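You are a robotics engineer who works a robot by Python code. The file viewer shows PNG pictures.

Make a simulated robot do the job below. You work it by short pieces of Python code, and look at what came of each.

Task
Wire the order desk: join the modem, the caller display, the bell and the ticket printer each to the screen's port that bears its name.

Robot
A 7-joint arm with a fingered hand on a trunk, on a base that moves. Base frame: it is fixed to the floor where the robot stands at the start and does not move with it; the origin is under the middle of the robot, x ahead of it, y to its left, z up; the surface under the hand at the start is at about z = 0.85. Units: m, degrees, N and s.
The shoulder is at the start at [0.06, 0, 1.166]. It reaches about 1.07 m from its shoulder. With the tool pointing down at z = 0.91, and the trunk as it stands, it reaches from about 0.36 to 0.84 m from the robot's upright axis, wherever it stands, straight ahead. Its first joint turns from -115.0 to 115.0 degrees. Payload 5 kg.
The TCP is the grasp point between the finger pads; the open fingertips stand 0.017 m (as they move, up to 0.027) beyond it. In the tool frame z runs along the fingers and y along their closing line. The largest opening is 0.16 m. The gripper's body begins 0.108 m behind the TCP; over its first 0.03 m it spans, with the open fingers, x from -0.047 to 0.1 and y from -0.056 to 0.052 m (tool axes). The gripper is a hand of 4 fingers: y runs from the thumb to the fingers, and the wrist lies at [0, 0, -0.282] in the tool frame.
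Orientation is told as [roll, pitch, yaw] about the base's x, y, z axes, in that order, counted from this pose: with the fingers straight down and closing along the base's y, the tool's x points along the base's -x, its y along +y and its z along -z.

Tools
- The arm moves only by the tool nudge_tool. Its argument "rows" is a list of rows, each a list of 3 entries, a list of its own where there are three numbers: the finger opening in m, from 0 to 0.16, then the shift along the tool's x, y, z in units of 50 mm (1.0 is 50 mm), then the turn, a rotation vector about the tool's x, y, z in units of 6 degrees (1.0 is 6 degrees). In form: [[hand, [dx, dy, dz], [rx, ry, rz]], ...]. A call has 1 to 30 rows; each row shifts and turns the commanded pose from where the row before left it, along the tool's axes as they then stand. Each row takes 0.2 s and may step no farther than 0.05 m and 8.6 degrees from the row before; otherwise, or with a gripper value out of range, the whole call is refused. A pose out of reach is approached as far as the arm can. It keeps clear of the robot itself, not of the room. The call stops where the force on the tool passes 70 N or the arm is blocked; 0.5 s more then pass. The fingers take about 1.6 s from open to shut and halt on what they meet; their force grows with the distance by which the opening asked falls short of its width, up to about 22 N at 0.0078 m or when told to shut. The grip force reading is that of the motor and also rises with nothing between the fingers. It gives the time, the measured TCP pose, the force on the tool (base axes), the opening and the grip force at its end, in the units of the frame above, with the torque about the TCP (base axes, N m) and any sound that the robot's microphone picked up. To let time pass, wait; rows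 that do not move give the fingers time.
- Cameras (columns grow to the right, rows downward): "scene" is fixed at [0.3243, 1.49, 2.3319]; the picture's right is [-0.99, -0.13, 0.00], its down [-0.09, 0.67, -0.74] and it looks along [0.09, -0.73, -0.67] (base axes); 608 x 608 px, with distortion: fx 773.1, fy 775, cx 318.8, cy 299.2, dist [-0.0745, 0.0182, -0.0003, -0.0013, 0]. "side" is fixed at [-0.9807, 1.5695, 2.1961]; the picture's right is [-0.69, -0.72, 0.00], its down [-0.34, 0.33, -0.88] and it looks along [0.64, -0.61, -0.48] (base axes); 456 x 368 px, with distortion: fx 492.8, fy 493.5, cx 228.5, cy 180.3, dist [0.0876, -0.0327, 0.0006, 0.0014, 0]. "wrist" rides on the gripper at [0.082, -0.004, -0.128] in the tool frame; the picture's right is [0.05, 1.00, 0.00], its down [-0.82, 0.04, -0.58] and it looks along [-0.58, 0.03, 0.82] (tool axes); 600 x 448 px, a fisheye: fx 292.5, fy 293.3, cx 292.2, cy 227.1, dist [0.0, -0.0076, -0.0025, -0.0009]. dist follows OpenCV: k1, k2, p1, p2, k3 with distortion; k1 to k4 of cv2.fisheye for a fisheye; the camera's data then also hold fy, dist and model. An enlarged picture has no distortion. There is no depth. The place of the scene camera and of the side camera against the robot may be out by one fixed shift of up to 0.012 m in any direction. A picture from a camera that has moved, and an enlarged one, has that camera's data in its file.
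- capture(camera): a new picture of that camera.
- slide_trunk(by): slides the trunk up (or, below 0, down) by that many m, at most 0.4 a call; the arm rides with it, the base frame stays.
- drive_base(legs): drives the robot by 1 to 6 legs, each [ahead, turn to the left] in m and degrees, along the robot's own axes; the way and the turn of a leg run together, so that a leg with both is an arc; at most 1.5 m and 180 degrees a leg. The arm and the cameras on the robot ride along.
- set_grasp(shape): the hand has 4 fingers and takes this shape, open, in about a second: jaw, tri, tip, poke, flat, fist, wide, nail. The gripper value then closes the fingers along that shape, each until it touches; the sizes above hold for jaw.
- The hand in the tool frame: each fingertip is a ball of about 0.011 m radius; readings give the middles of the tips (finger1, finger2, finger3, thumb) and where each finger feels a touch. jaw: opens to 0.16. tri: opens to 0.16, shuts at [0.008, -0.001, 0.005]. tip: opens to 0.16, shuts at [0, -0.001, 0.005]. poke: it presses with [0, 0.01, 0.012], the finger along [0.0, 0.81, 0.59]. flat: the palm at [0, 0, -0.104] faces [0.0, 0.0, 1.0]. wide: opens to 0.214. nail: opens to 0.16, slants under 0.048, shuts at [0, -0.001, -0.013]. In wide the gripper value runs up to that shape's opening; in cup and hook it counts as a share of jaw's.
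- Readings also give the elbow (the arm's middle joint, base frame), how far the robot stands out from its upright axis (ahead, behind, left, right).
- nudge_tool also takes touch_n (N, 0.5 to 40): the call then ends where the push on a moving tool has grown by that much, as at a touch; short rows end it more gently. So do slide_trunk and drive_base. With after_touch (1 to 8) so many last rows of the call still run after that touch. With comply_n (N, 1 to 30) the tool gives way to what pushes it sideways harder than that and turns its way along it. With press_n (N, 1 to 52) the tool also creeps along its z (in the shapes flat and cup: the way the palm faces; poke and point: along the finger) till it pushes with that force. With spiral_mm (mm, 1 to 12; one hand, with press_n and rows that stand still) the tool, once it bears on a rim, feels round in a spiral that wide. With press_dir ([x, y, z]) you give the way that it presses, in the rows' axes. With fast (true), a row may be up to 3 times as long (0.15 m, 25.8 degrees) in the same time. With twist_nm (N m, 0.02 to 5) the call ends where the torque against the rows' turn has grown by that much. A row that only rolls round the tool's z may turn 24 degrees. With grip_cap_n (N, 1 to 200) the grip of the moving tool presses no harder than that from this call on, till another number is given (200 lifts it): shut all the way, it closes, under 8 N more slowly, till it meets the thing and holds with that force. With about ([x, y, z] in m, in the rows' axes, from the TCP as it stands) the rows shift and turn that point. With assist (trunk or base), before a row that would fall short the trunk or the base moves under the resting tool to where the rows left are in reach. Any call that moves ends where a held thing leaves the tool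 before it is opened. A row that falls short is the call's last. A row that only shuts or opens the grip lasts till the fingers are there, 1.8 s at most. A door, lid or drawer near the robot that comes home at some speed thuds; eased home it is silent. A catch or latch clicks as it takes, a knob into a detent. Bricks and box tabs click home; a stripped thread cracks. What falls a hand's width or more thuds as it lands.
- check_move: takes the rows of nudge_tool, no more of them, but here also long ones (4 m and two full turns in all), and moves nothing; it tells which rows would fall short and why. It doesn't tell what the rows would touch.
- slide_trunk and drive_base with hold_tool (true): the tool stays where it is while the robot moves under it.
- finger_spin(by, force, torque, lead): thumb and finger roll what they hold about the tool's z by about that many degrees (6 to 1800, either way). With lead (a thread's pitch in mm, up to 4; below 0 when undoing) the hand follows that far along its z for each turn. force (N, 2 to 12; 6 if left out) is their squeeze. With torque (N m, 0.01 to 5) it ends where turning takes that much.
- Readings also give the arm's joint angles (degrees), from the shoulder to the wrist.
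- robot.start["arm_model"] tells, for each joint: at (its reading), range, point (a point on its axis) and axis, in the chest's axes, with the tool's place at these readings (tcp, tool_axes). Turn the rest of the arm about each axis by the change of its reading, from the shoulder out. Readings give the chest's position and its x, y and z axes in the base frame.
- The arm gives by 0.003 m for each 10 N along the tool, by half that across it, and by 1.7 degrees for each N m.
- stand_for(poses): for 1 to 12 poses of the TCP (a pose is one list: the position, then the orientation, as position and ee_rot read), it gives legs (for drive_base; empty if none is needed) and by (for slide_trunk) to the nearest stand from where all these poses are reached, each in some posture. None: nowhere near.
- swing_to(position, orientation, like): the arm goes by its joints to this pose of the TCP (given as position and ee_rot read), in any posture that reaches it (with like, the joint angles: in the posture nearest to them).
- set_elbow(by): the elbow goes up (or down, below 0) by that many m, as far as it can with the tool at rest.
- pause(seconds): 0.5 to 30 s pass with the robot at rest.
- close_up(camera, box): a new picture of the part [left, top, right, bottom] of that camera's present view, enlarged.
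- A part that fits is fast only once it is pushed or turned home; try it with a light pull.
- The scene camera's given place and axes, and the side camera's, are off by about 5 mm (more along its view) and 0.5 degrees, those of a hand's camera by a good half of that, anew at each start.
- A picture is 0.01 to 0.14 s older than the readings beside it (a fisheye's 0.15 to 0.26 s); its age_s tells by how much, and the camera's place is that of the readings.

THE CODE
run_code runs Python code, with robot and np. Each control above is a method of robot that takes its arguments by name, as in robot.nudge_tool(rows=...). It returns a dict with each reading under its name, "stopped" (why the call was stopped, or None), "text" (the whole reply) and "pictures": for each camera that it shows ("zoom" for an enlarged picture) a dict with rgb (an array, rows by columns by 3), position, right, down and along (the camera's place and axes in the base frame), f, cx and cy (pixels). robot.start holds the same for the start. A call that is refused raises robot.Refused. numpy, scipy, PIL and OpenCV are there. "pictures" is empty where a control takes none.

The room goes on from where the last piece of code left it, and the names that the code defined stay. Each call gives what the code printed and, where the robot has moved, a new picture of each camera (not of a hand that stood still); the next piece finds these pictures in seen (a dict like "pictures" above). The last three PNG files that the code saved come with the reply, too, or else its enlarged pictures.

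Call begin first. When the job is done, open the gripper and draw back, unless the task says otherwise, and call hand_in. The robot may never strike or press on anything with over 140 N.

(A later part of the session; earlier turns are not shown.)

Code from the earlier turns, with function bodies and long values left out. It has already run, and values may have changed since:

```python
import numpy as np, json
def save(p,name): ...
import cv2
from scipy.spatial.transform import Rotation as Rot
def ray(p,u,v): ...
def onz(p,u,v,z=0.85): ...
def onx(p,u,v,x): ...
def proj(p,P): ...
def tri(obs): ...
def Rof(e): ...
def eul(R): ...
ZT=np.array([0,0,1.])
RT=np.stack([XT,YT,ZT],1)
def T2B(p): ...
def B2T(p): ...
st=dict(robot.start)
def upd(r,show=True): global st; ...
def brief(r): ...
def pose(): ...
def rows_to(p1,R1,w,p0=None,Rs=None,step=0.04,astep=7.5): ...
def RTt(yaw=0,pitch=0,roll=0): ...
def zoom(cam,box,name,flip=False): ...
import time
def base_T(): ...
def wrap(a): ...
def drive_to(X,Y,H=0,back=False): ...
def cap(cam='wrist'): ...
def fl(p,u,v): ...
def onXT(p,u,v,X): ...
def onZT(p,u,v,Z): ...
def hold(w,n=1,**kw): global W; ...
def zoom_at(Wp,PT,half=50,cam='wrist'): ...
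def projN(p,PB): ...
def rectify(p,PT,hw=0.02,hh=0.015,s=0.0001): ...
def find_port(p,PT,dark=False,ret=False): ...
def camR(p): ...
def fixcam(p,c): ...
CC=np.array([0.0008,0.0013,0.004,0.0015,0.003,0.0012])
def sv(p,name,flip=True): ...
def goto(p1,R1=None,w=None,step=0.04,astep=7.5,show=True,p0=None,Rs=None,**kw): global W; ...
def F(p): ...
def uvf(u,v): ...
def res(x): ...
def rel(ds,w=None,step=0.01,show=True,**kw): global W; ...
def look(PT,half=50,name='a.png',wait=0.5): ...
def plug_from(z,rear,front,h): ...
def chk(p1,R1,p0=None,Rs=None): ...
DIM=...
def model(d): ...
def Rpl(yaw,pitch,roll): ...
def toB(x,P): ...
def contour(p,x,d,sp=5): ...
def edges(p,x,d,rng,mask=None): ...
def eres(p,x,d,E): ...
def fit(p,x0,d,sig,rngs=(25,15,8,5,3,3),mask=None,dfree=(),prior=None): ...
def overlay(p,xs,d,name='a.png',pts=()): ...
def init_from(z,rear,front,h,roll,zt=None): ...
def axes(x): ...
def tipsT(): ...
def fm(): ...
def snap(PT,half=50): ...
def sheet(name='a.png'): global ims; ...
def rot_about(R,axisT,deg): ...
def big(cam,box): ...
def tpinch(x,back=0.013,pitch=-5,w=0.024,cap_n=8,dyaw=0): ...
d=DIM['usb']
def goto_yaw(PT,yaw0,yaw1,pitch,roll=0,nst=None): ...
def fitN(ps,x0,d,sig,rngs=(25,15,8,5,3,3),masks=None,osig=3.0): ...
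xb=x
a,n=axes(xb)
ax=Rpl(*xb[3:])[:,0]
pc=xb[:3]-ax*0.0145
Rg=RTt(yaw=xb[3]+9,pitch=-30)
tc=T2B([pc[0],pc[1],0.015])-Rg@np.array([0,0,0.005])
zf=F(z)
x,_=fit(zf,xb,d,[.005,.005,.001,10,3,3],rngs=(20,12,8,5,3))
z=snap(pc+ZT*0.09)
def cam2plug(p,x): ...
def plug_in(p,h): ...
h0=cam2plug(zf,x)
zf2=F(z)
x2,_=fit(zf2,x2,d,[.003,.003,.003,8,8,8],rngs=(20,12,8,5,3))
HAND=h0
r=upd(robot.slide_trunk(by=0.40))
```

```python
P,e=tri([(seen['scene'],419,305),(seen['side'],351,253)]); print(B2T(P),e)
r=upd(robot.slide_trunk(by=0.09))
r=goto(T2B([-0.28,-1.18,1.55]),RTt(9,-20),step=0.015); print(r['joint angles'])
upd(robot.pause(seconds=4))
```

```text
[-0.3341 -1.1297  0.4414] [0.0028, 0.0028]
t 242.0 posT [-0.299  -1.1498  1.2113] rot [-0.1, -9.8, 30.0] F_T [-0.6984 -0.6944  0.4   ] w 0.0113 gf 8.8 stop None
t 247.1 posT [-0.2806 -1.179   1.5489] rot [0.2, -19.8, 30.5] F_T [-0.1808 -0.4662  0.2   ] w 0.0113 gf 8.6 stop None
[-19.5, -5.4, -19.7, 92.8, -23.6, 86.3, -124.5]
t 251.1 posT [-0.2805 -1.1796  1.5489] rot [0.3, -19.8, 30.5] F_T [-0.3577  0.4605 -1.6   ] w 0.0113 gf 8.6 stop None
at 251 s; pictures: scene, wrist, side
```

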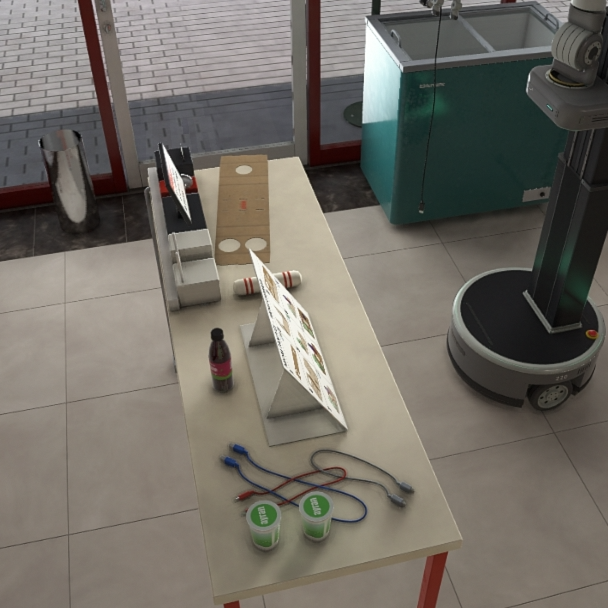

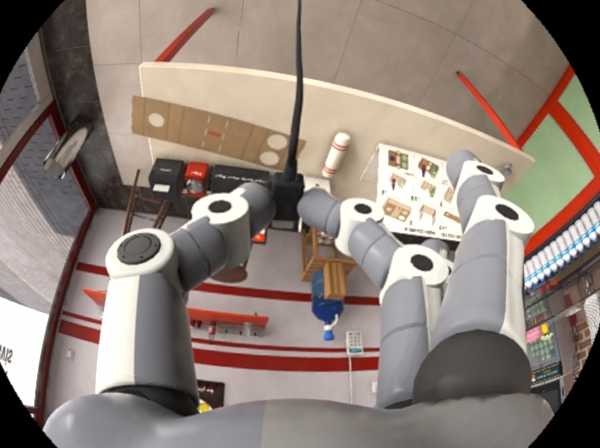

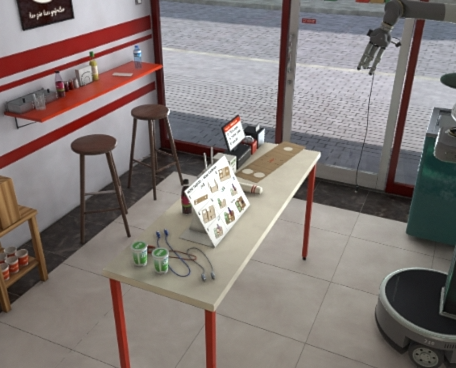

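```python
r=goto(T2B([-0.28,-1.10,1.62]),RTt(9,-25),step=0.01); print(r['joint angles'])
r=upd(robot.drive_base(legs=[[0.42,0]],touch_n=30)); print(base_T())
upd(robot.pause(seconds=5))
big('scene',[240,180,340,280]); big('side',[250,130,320,200]); sheet()
```

```text
t 253.8 posT [-0.2784 -1.0983  1.6217] rot [-0.3, -25.0, 30.5] F_T [ 0.2797 -0.1085 -0.7   ] w 0.0113 gf 8.9 stop None
[-23.6, -5.4, -12.3, 83.8, -29.7, 91.3, -114.5]
t 262.8 posT [ 0.1403 -1.0975  1.6213] rot [-0.4, -25.1, 30.2] F_T [-0.2435  0.2017 -0.1   ] w 0.0113 gf 9.4 stop None
(np.float64(-0.41016767149333583), np.float64(-1.1835730147573216), 0.40000000000000213)
t 267.9 posT [ 0.1406 -1.0975  1.6211] rot [-0.4, -25.1, 30.2] F_T [ 0.3577 -0.4605 -0.9   ] w 0.0113 gf 9.0 stop None
at 268 s; pictures: scene, wrist, side, a.png
```

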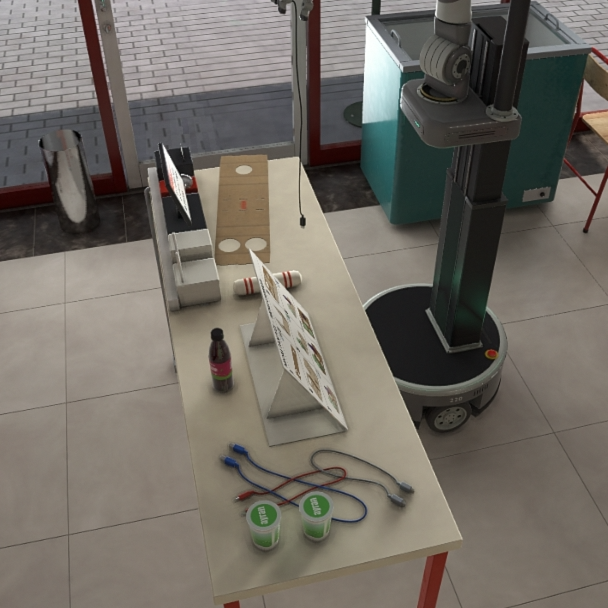

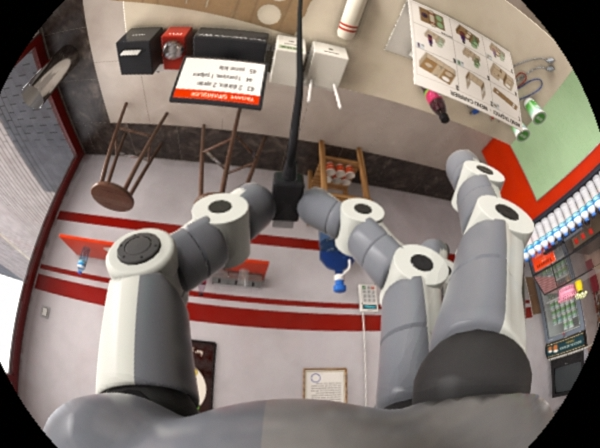

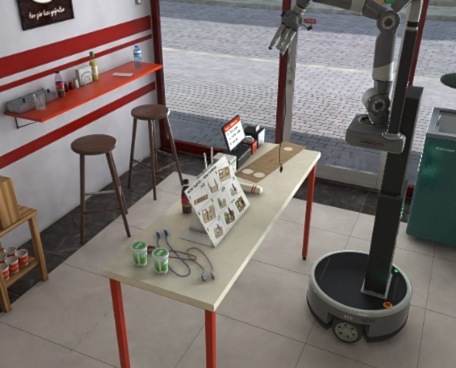

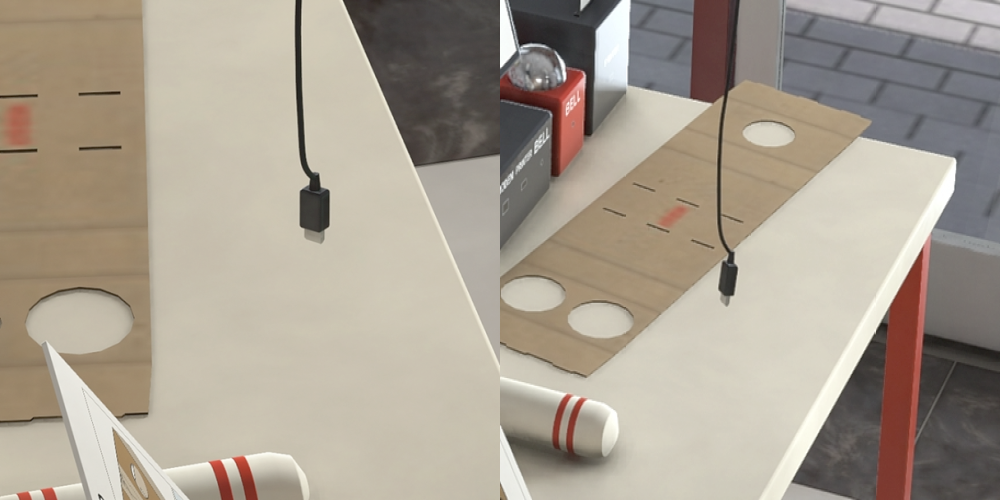

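```python
r=goto(T2B([0.115,-1.14,1.60]),RTt(-68,-20),step=0.01,astep=3); print(r['joint angles'])
upd(robot.pause(seconds=5))
zs=big('scene',[260,190,340,270]); zd=big('side',[255,145,310,200])
r=upd(robot.slide_trunk(by=-0.035))
upd(robot.pause(seconds=2))
big('scene',[260,190,340,270]); sheet()
```

```text
t 275.5 posT [ 0.1148 -1.1394  1.6015] rot [0.0, -19.8, -46.6] F_T [-0.4357  0.8125  0.3   ] w 0.0113 gf 8.9 stop None
[-22.3, 4.7, -6.4, 74.6, -61.1, 121.4, -50.8]
t 280.6 posT [ 0.1146 -1.1392  1.6016] rot [0.2, -19.9, -46.5] F_T [-0.4718  0.7193 -0.3   ] w 0.0113 gf 9.4 stop None
t 281.6 posT [ 0.1136 -1.1392  1.566 ] rot [0.2, -19.9, -46.5] F_T [-0.5956  0.1237 -0.6   ] w 0.0113 gf 9.7 stop None
t 283.7 posT [ 0.1139 -1.1394  1.5661] rot [0.2, -19.9, -46.5] F_T [-0.4243 -0.2644  0.2   ] w 0.0113 gf 9.4 stop None
at 284 s; pictures: scene, wrist, side, a.png
```

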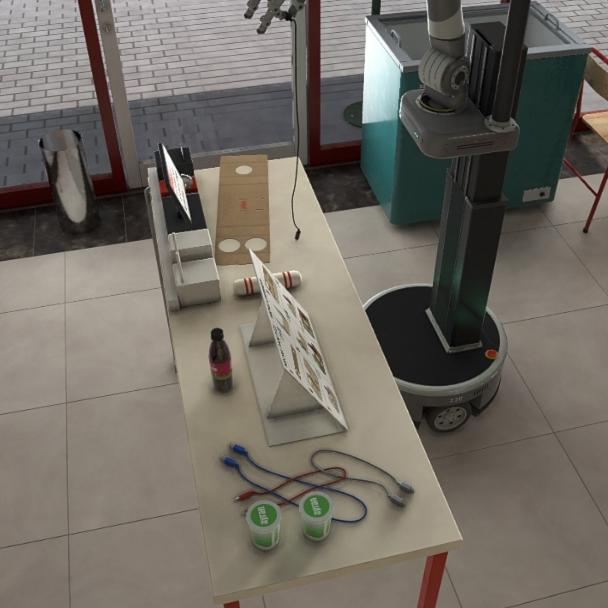

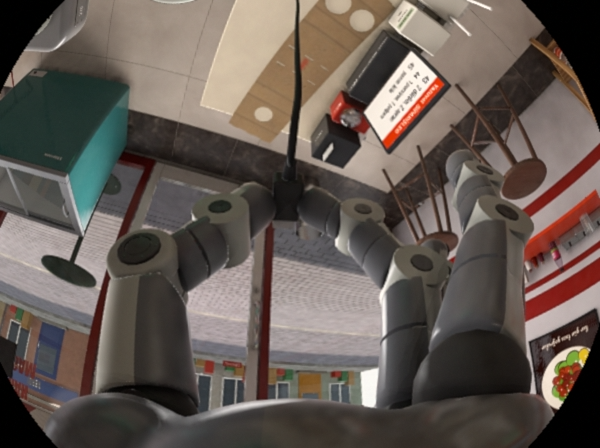

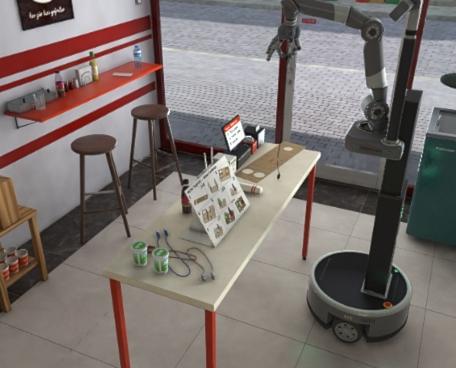

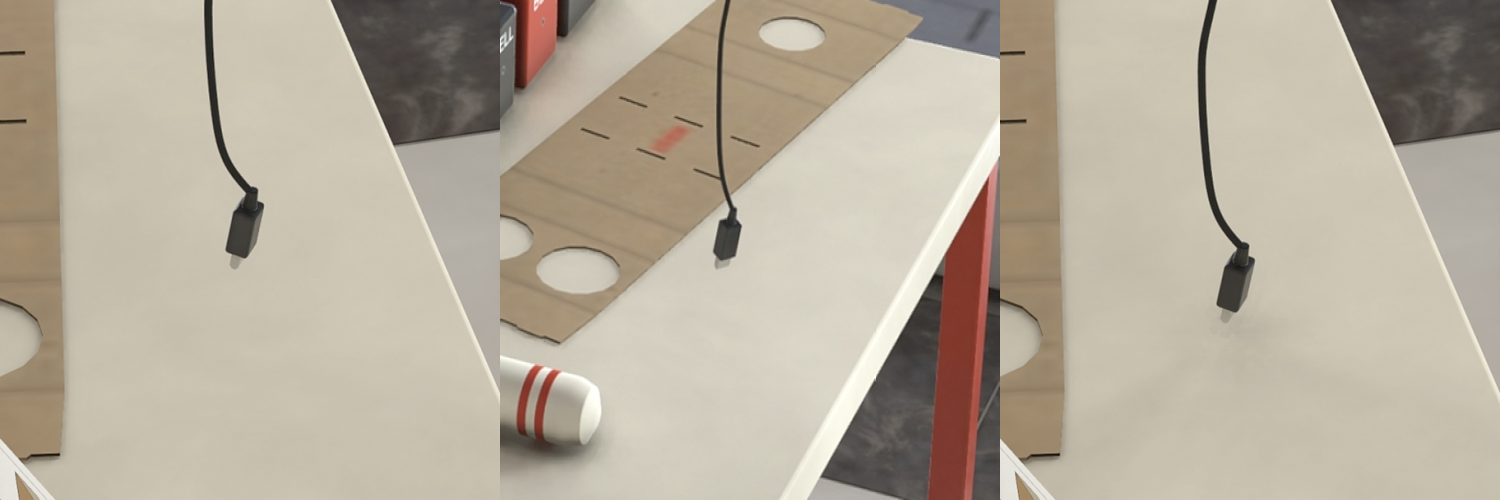

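```python
r=goto(T2B([0.26,-1.17,1.585]),RTt(-60,-20),step=0.005,astep=2); print(r['joint angles'])
upd(robot.pause(seconds=4))
big('scene',[220,180,320,280])
r=upd(robot.slide_trunk(by=-0.04)); robot.pause(seconds=1); big('scene',[220,180,320,280])
r=goto(T2B([0.19,-1.17,1.47]),RTt(-60,-20),step=0.008); robot.pause(seconds=1); big('scene',[220,180,320,280])
sheet()
```

```text
t 290.9 posT [ 0.2619 -1.1715  1.5828] rot [-0.4, -19.7, -39.1] F_T [-0.2017 -0.2435 -0.4   ] w 0.0113 gf 8.3 stop None
[-13.3, 31.5, -10.9, 33.7, -63.6, 135.6, -80.3]
t 295.0 posT [ 0.2624 -1.1705  1.582 ] rot [-0.4, -19.7, -39.1] F_T [-0.295  -0.2074  0.    ] w 0.0113 gf 8.8 stop None
t 296.3 posT [ 0.2621 -1.17    1.543 ] rot [-0.3, -19.8, -39.1] F_T [-0.0475  0.9837  0.5   ] w 0.0113 gf 8.4 stop None
t 300.6 posT [ 0.1894 -1.1702  1.4701] rot [0.0, -20.3, -38.6] F_T [-0.4091  0.0514 -0.7   ] w 0.0113 gf 9.2 stop None
at 302 s; pictures: scene, wrist, side, a.png
```

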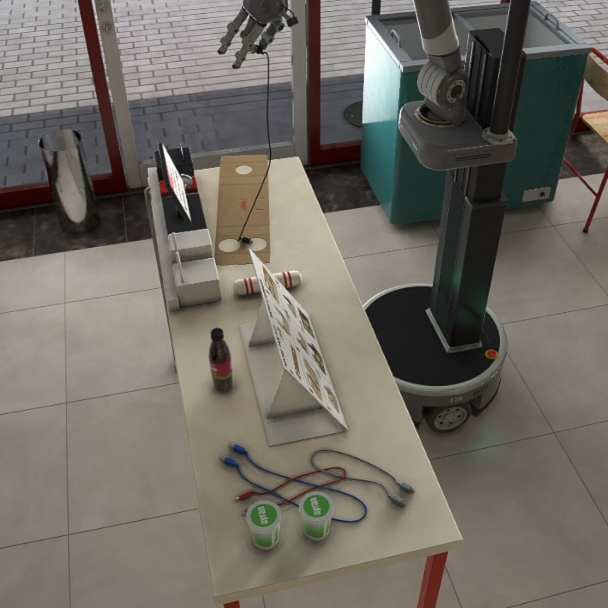

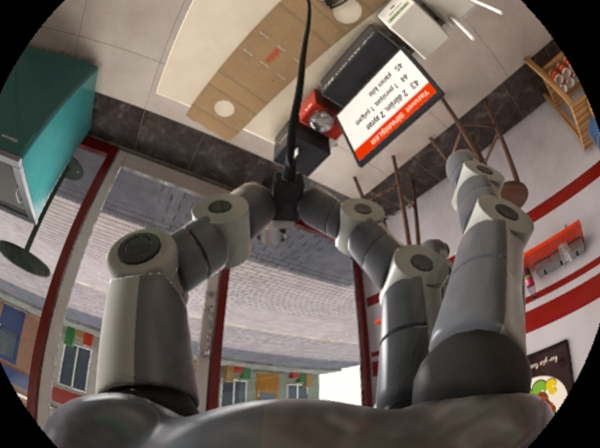

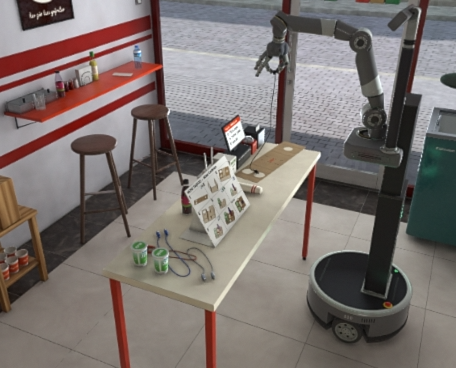

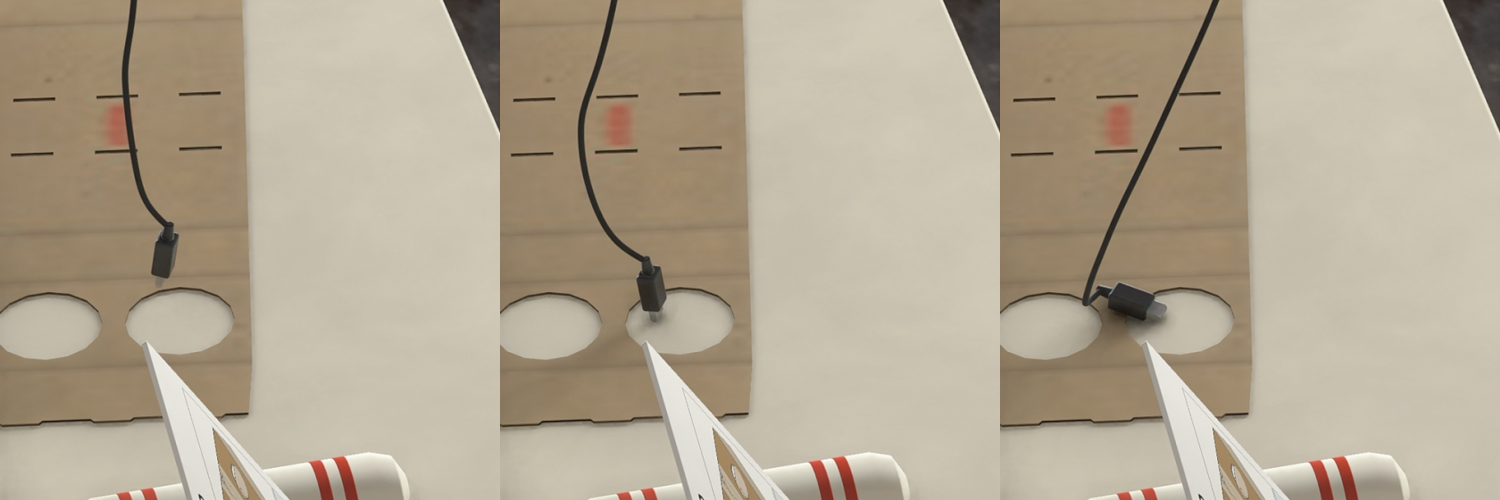

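```python
r=goto(T2B([0.25,-1.17,1.55]),RTt(-60,-22),step=0.008)
r=upd(robot.slide_trunk(by=0.04))
r=goto(T2B([0.285,-1.245,1.575]),RTt(-45,-28),step=0.004,astep=2); print(r['joint angles'])
upd(robot.pause(seconds=5))
big('scene',[220,170,320,270])
r=goto(T2B([0.285,-1.245,1.558]),RTt(-45,-28),step=0.004); robot.pause(seconds=1); big('scene',[220,170,320,270])
r=goto(T2B([0.20,-1.245,1.54]),RTt(-45,-28),step=0.006); robot.pause(seconds=1); big('scene',[220,170,320,270])
sheet()
```

```text
t 307.5 posT [ 0.2485 -1.1714  1.5515] rot [0.2, -21.5, -38.8] F_T [-0.274 -0.43   0.1  ] w 0.0113 gf 9.0 stop None
t 308.6 posT [ 0.251  -1.1728  1.5913] rot [0.1, -21.5, -38.8] F_T [0.0819 1.0408 0.3   ] w 0.0113 gf 9.1 stop None
t 313.4 posT [ 0.2817 -1.2428  1.576 ] rot [-0.5, -28.2, -23.7] F_T [ 0.0514  0.4091 -0.3   ] w 0.0113 gf 9.1 stop None
[-7.2, 20.7, -6.5, 54.4, -50.5, 103.2, -77.2]
t 318.4 posT [ 0.282  -1.2429  1.5758] rot [-0.6, -28.2, -23.6] F_T [ 0.3311  0.3006 -0.9   ] w 0.0113 gf 9.3 stop None
t 320.0 posT [ 0.2874 -1.2466  1.5569] rot [0.5, -28.1, -23.9] F_T [ 0.2531  0.6526 -0.2   ] w 0.0113 gf 9.3 stop None
t 324.4 posT [ 0.2001 -1.2436  1.541 ] rot [0.3, -27.8, -23.8] F_T [ 0.5289 -0.8487  0.7   ] w 0.0113 gf 8.9 stop None
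at 326 s; pictures: scene, wrist, side, a.png
```

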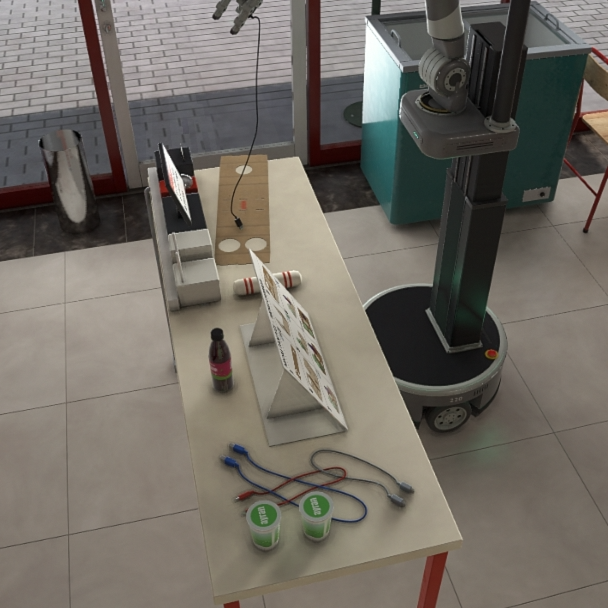

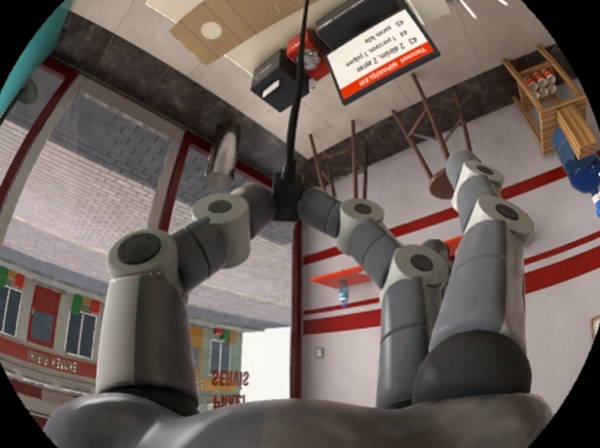

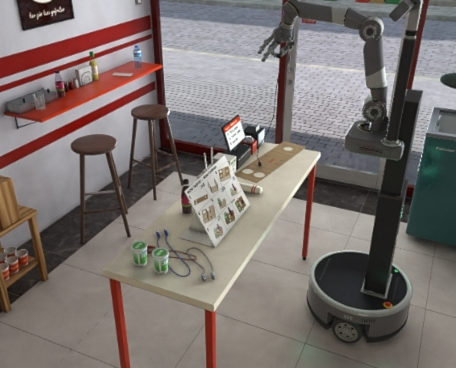

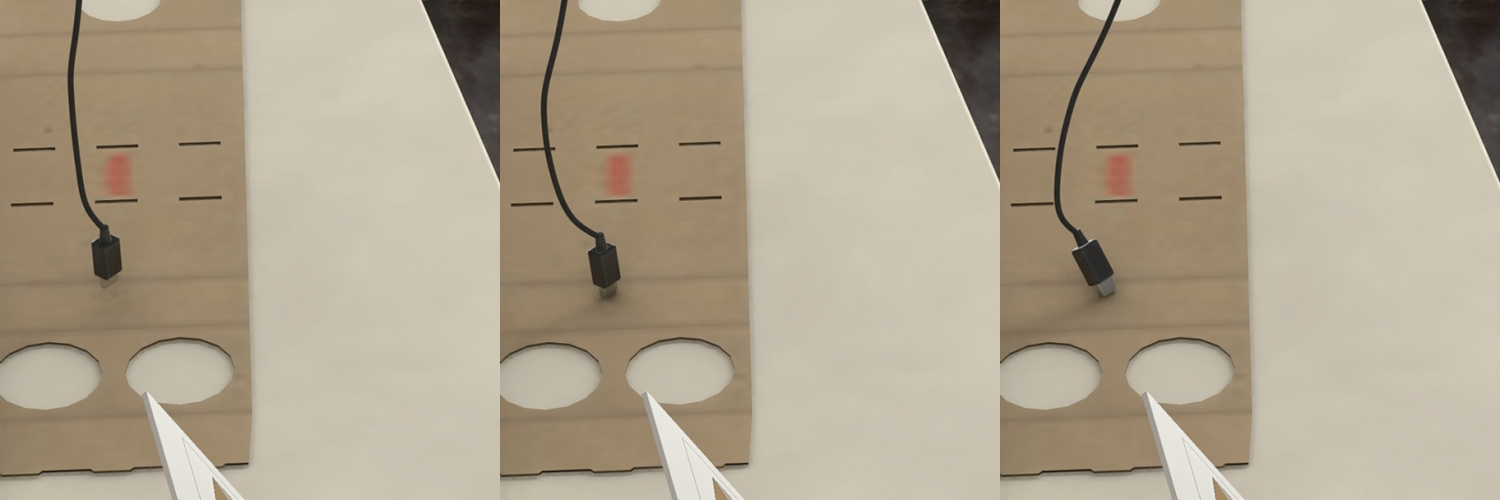

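```python
def RL(yaw,lean): return rot_about(RTt(yaw,0),[0,1,0],-lean)
r=goto(T2B([0.24,-1.22,1.59]),RL(-45,28),step=0.005,astep=3)
for yw in (-90,-135,-180):
    r=goto(T2B([0.22,-1.21,1.59]),RL(yw,28),step=0.005,astep=4); print(r['joint angles'])
    if r['miss']: break
upd(robot.pause(seconds=5))
big('scene',[220,170,320,270]); big('side',[240,135,295,190]); sheet()
```

```text
t 330.3 posT [ 0.2395 -1.2214  1.5906] rot [20.1, -19.4, -27.4] F_T [0.0362 0.0932 0.2   ] w 0.0113 gf 8.7 stop None
t 333.0 posT [ 0.2211 -1.2086  1.5883] rot [28.2, 0.0, -68.8] F_T [-0.3882 -0.1712 -0.6   ] w 0.0113 gf 8.5 stop None
[-3.7, 3.7, -8.3, 74.7, -23.0, 87.4, -29.7]
t 336.0 posT [ 0.219  -1.2106  1.5907] rot [20.6, 19.4, -110.1] F_T [-1.6307 -0.3328 -0.4   ] w 0.0111 gf 9.7 stop None
[-4.8, 3.7, -9.7, 74.4, -23.0, 88.1, 14.6]
t 339.1 posT [ 0.2199 -1.2097  1.5909] rot [0.0, 28.1, -158.9] F_T [-1.0465  0.6204 -0.5   ] w 0.0111 gf 8.8 stop None
[-6.1, 3.9, -11.1, 74.2, -22.9, 88.0, 59.9]
t 344.1 posT [ 0.2197 -1.2096  1.5904] rot [0.0, 28.0, -158.8] F_T [-0.8696 -0.3063 -0.1   ] w 0.0111 gf 9.1 stop None
at 344 s; pictures: scene, wrist, side, a.png
```

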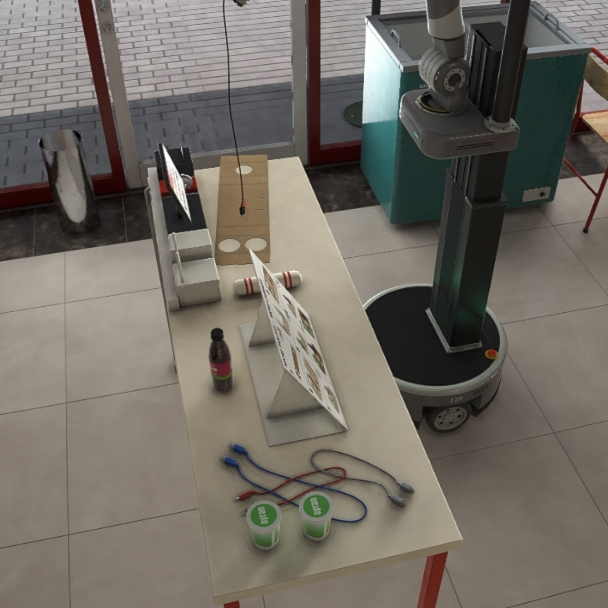

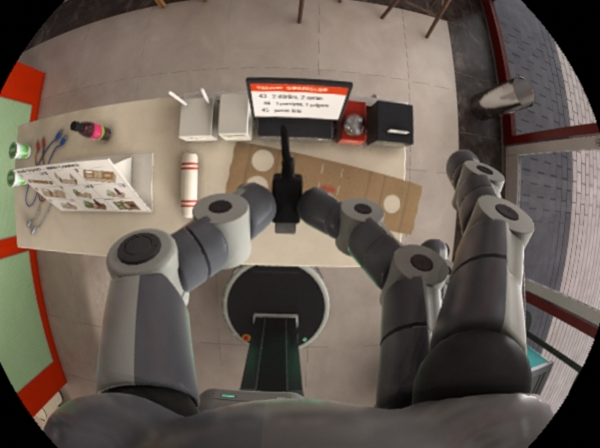

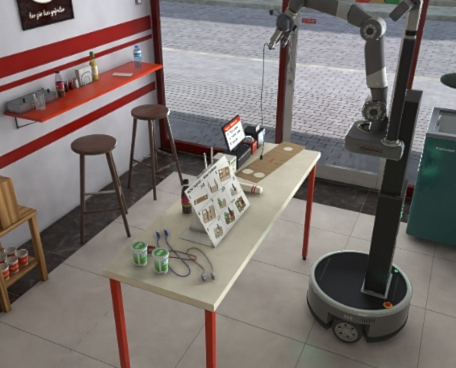

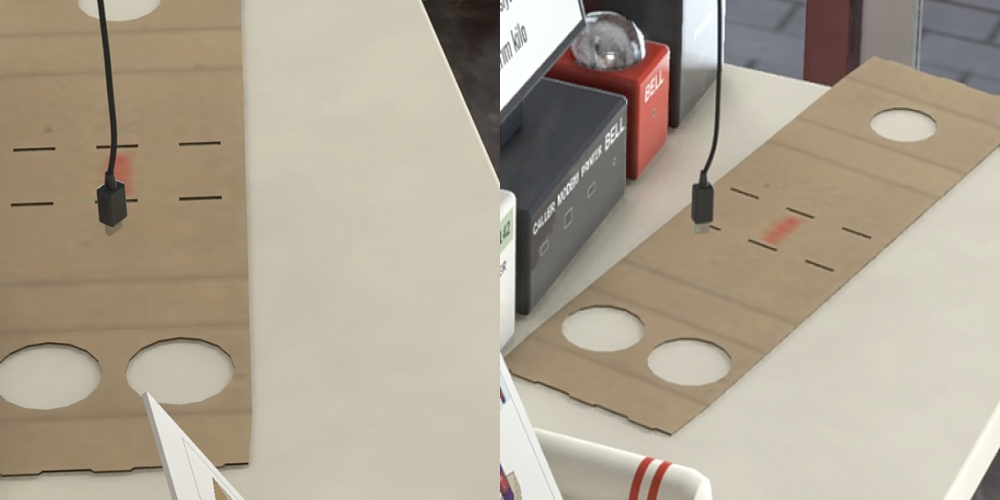

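```python
r=upd(robot.slide_trunk(by=-0.07)); robot.pause(seconds=.5); big('scene',[220,160,320,260])
r=goto(T2B([0.16,-1.27,1.46]),RL(-180,22),step=0.008); robot.pause(seconds=.5); big('scene',[220,160,320,260])
r=goto(T2B([0.11,-1.34,1.36]),RL(-150,15),step=0.008); robot.pause(seconds=.5); big('scene',[220,160,320,260])
sheet()
```

```text
t 345.6 posT [ 0.2209 -1.211   1.5197] rot [0.0, 28.0, -158.9] F_T [ 0.3255  0.8391 -0.4   ] w 0.0111 gf 9.2 stop None
t 349.4 posT [ 0.1595 -1.2679  1.4598] rot [0.0, 22.2, -158.7] F_T [ 0.0989 -0.5746  0.3   ] w 0.0111 gf 8.7 stop None
t 353.9 posT [ 0.1119 -1.3403  1.361 ] rot [7.8, 12.8, -128.2] F_T [ 0.6679  0.0627 -0.5   ] w 0.0111 gf 8.7 stop None
at 355 s; pictures: scene, wrist, side, a.png
```

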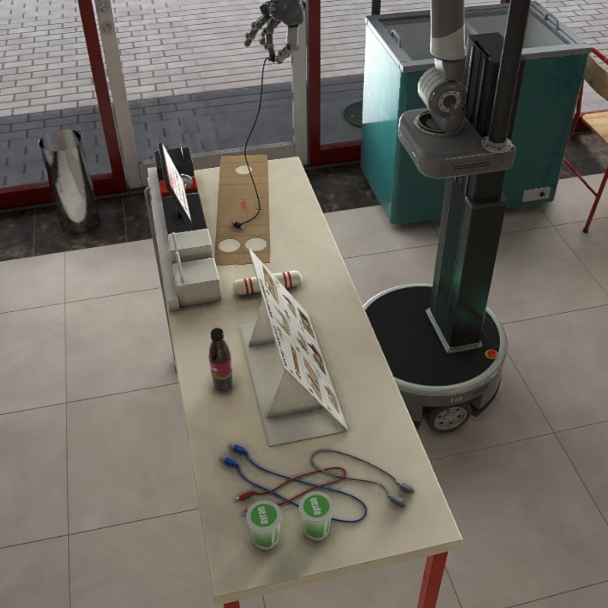

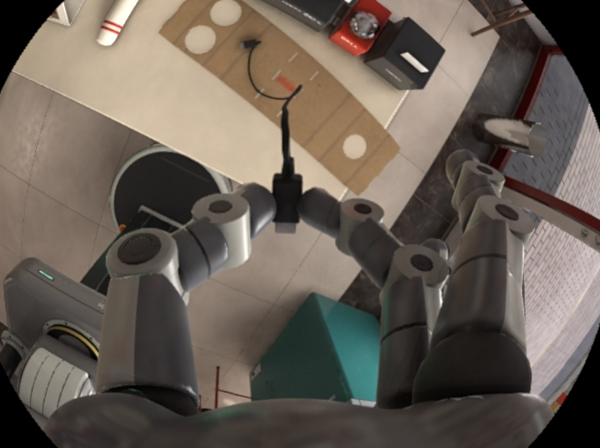

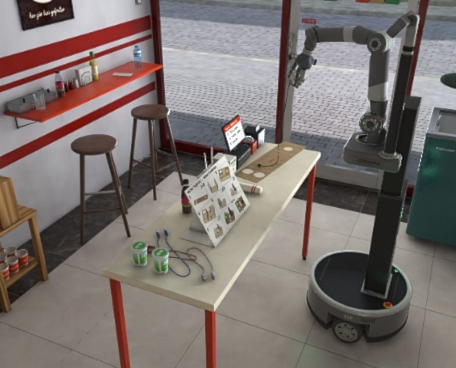

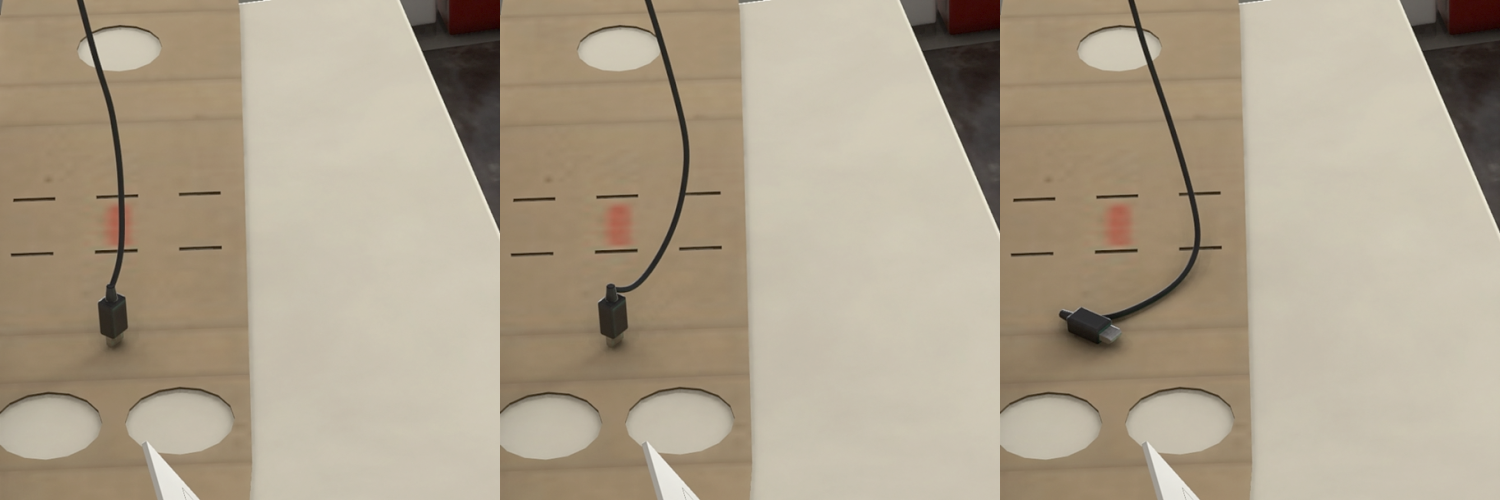

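```python
r=goto(T2B([0.11,-1.50,1.30]),RL(-120,10),step=0.008); robot.pause(seconds=.5); big('scene',[220,160,320,260])
r=goto(T2B([0.13,-1.62,1.18]),RL(-90,10),step=0.008); robot.pause(seconds=.5); big('scene',[220,160,320,260])
r=upd(robot.slide_trunk(by=-0.08));  robot.pause(seconds=.5); big('scene',[220,160,320,260])
sheet()
```

```text
t 359.9 posT [ 0.1084 -1.5008  1.3008] rot [8.6, 5.2, -98.4] F_T [-0.1656 -0.1503 -0.4   ] w 0.0111 gf 8.8 stop None
t 365.4 posT [ 0.1288 -1.6183  1.1768] rot [10.1, 0.2, -68.7] F_T [ 0.1294  0.0571 -0.9   ] w 0.0111 gf 9.0 stop None
t 367.4 posT [ 0.1289 -1.6189  1.0983] rot [10.1, 0.2, -68.7] F_T [-0.1028 -0.8182  0.    ] w 0.0111 gf 8.9 stop None
at 368 s; pictures: scene, wrist, side, a.png
```

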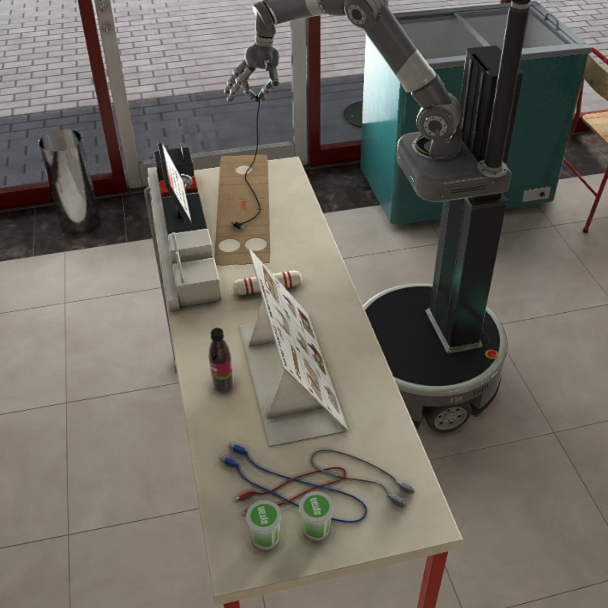

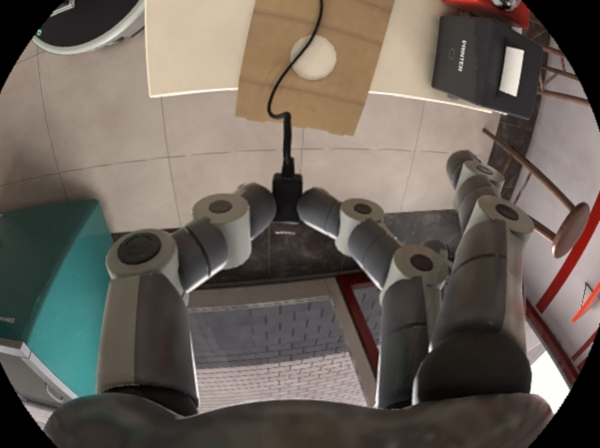

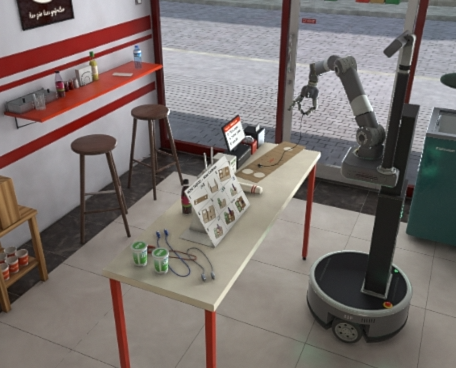

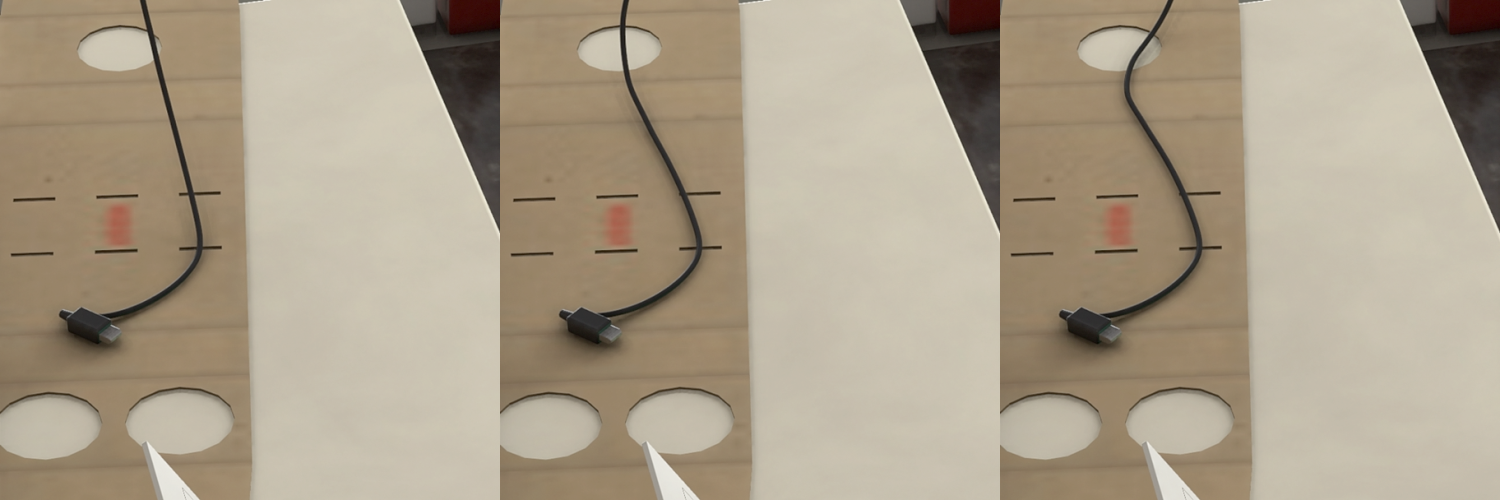

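```python
r=goto(T2B([0.20,-1.56,1.02]),RTt(-35,-5),step=0.01,astep=4)
r=goto(T2B([0.27,-1.52,0.93]),RTt(7,-12),step=0.01,astep=4); print(r['joint angles'],r.get('touch'))
z=look(B2T(pose()[0])+[0.003,0,-0.008],50); zf=F(z)
def fmask(p,rad=0.0125):
    m=np.zeros((600,600),np.uint8); P,R=pose()
    for i,s in ((1,1),(3,-1)):
        t=np.array(st['fingertips'][i])
        for k in np.linspace(0,0.03,7):
            c=P+R@(t+k*np.array([0,s*.707,-.707])); uv=projN(p,c); rr=rad*p['f']/np.linalg.norm(c-p['position'])
            cv2.circle(m,(int(uv[0]),int(uv[1])),int(rr),1,-1)
    return m
x2=plug_in(zf,HAND); print(x2)
x2,_=fit(zf,x2,d,[.003,.003,.003,8,8,8],rngs=(20,12,8,5,3),mask=fmask(zf)); overlay(zf,[x2],d,'a.png',pts=tipsT())
print((tipsT()-x2[:3])@Rpl(*x2[3:]))
big('side',[240,145,290,195]); big('scene',[220,200,270,250]); sheet('b.png')
```

```text
t 371.2 posT [ 0.1985 -1.5614  1.0172] rot [-0.1, -4.9, -14.0] F_T [0.5746 0.0989 0.7   ] w 0.0111 gf 8.9 stop None
t 374.4 posT [ 0.2711 -1.5203  0.9292] rot [-0.3, -11.8, 28.5] F_T [-0.9476  0.0458 -0.5   ] w 0.0111 gf 9.5 stop None
[36.2, 50.1, 7.3, 76.2, -11.5, 51.9, -143.8] [None, [0.0001, 0.0079, 0.0066], None, [-0.0003, -0.0082, 0.0073]]
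[ 0.2837 -1.5194  0.9202 -1.5025  1.748  -3.9193]
fit [ 0.2835 -1.519   0.9187] [-1.8  9.9 -7.7] n 50 med 0.25 {}
[[-0.0547  0.0883  0.001 ]
 [-0.0145  0.0142  0.0045]
 [ 0.0001  0.0946  0.0251]
 [-0.0095 -0.0196  0.0028]]
at 375 s; pictures: scene, wrist, side, a.png, b.png
```

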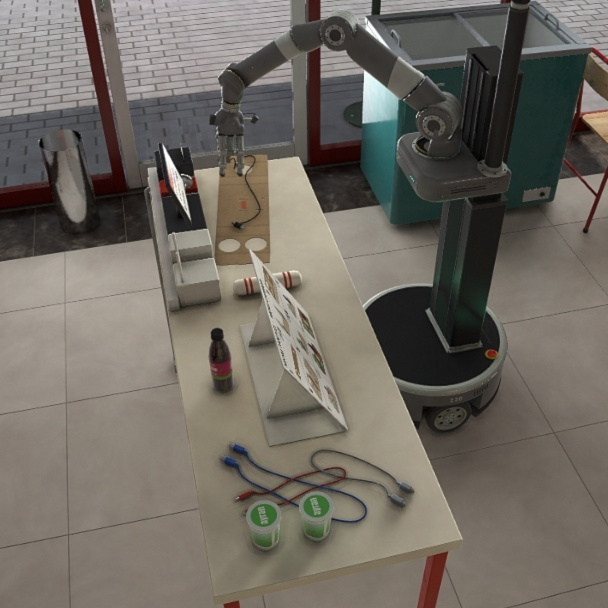

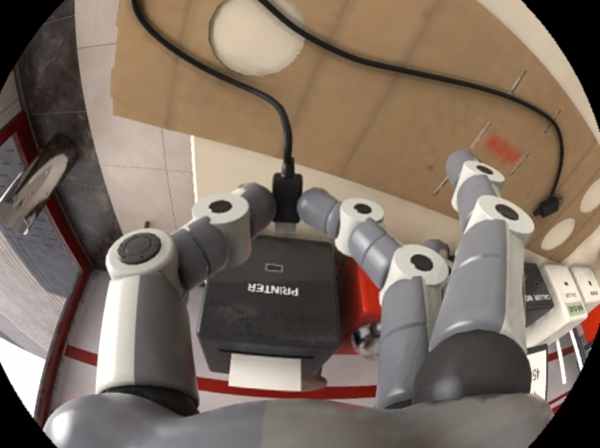

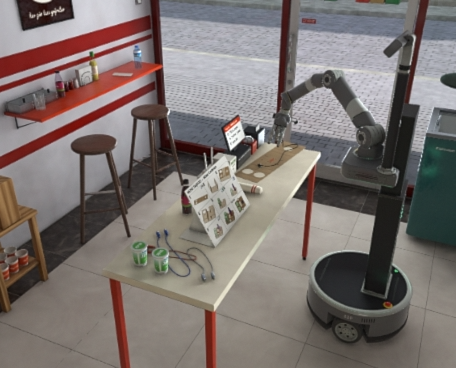

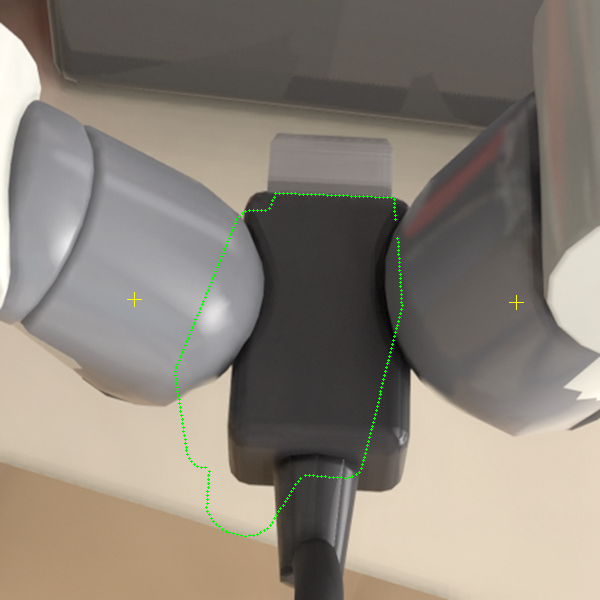

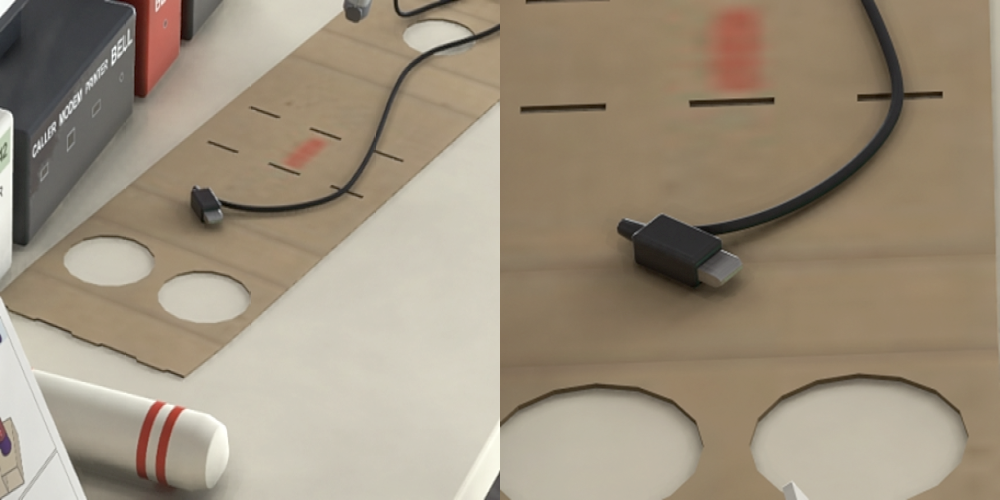

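```python
import io,contextlib
def score(p,x,d,mask=None):
    E=edges(p,x,d,3,mask); 
    if not E: return 0
    r=eres(p,x,d,E)/np.array([e[6] for e in E]); return float(np.sum(np.array([e[6] for e in E])*np.exp(-.5*(r/1.2)**2)))
def perturb(x,piv,dy,dp,dr=0):
    R=Rpl(*x[3:]); R2=R@Rpl(dy,dp,dr); e=Rot.from_matrix(R2).as_euler('xyz',degrees=True)
    return np.r_[x[:3]+R@piv-R2@piv,e[2],e[1],e[0]]
def mfit(p,x0,d,sig,mask=None,piv=np.array([-0.014,0,0.003]),dys=(-8,0,8),dps=(-10,0,10),rngs=(15,8,5,3)):
    out=[]
    for dy in dys:
        for dp in dps:
            xs=perturb(x0,piv,dy,dp)
            with contextlib.redirect_stdout(io.StringIO()):
                try: x,_=fit(p,xs,d,sig,rngs=rngs,mask=mask)
                except Exception as ex: continue
            out.append((score(p,x,d,mask),x))
    out.sort(key=lambda t:-t[0])
    for s,x in out[:3]: print('  score',round(s,1),x[:3],np.round(x[3:],1))
    return out[0][1]
t0=time.time()
x2=mfit(zf,plug_in(zf,HAND),d,[.003,.003,.003,8,8,8],mask=fmask(zf,0.0115)); print(time.time()-t0)
overlay(zf,[x2],d,'a.png',pts=tipsT()); print((tipsT()-x2[:3])@Rpl(*x2[3:]))
```

```text
score 73.5 [ 0.285  -1.519   0.9219] [  6.2 -12.7  -1.6]
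  score 60.3 [ 0.2849 -1.5192  0.9221] [  3.5 -12.4  -5. ]
  score 57.5 [ 0.2825 -1.5183  0.9202] [ 8.1  4.7 -0.3]
6.16463828086853
[[-0.0444  0.0947  0.0081]
 [-0.0124  0.0165  0.0052]
 [ 0.0158  0.0959  0.0081]
 [-0.0114 -0.0176  0.0059]]
at 375 s; pictures: a.png
```

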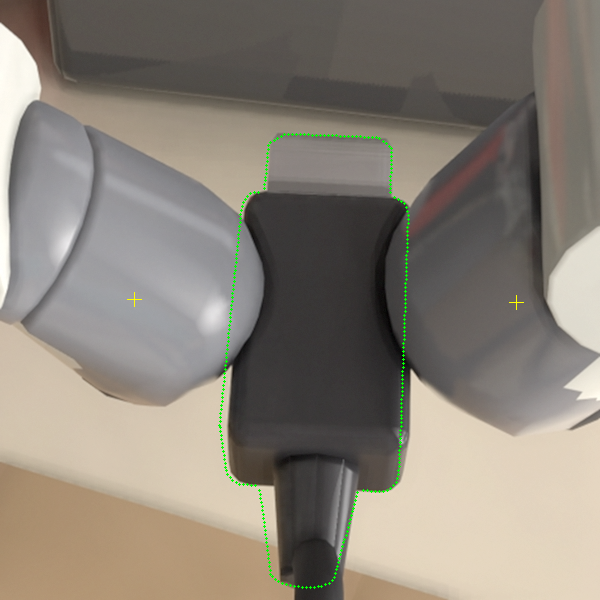

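```python
DIM['usb'].update(r0=0.0037,r1=0.0026); d=DIM['usb']
x2,_=fit(zf,perturb(x2,np.array([-0.005,0,0]),2,0),d,[.003,.003,.003,8,8,8],rngs=(8,5,3,3),mask=fmask(zf,0.0115)); overlay(zf,[x2],d,'b.png')
HAND=cam2plug(zf,x2)
r=goto(T2B([0.32,-1.52,0.897]),RTt(3,-5),step=0.01,astep=4); print(tipsT())
r=rel([0.025,0,0],step=0.001,touch_n=2); print(r.get('touch'),r['fingertips'][2],tipsT()[2])
for i in range(3):
    rel([0.002,0,0],step=0.001,show=False); f=fm(); print('     ',B2T(st['position']),st['fingertips'][2],st['ee_rot'])
    if np.linalg.norm(f)>7: break
rel([-0.03,0,0])
```

```text
fit [ 0.285  -1.5192  0.922 ] [  7.1 -12.7   0.9] n 161 med 0.47 {}
t 376.5 posT [ 0.3211 -1.5217  0.8977] rot [-0.1, -5.2, 24.4] F_T [ 0.1769 -0.9267  0.6   ] w 0.0111 gf 9.2 stop None
[[ 0.286  -1.4286  0.8893]
 [ 0.3209 -1.5055  0.8918]
 [ 0.3458 -1.4251  0.8957]
 [ 0.323  -1.5395  0.8936]]
t 382.2 posT [ 0.345  -1.5209  0.897 ] rot [-0.1, -5.3, 24.6] F_T [-1.2939 -0.5707 -0.1   ] w 0.0111 gf 8.9 stop stopped in row 25: the force on the tool changed by as much as was asked; the commanded pose now lies on the row's line, as far along as the tool got
[None, [0.0002, 0.0083, 0.0074], [-0.0395, 0.0941, 0.0055], [0.0001, -0.0082, 0.0071]] [-0.0298, 0.0951, 0.0046] [ 0.3694 -1.4242  0.895 ]
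   F [-4.4  0.2 -0.1] touch [None, [-0.0006, 0.0081, 0.0073], [-0.0389, 0.0929, 0.0057], [0.0, -0.008, 0.007]] w 0.0111 f2 [ 0.3468 -1.5041  0.8915]
      [ 0.3471 -1.5203  0.8974] [-0.0298, 0.0951, 0.0046] [-0.1, -5.3, 24.8]
   F [-5.6 -0.3 -0.1] touch [None, [-0.0002, 0.008, 0.0071], [-0.039, 0.0946, 0.0054], [0.0004, -0.0076, 0.0067]] w 0.0111 f2 [ 0.3463 -1.5048  0.8923]
      [ 0.3467 -1.521   0.8982] [-0.0298, 0.0951, 0.0046] [-0.2, -5.3, 25.3]
   F [-8.2 -1.4 -0.4] touch [None, [0.0004, 0.0083, 0.0069], [-0.038, 0.0953, 0.0051], [0.0001, -0.0086, 0.0062]] w 0.0111 f2 [ 0.3477 -1.506   0.8921]
      [ 0.3482 -1.5222  0.898 ] [-0.0298, 0.0951, 0.0046] [-0.1, -5.4, 25.6]
t 387.3 posT [ 0.3208 -1.5203  0.8972] rot [-0.1, -5.1, 24.1] F_T [-0.2283  0.5176  0.    ] w 0.0111 gf 8.7 stop None
at 387 s; pictures: scene, wrist, side, b.png
```

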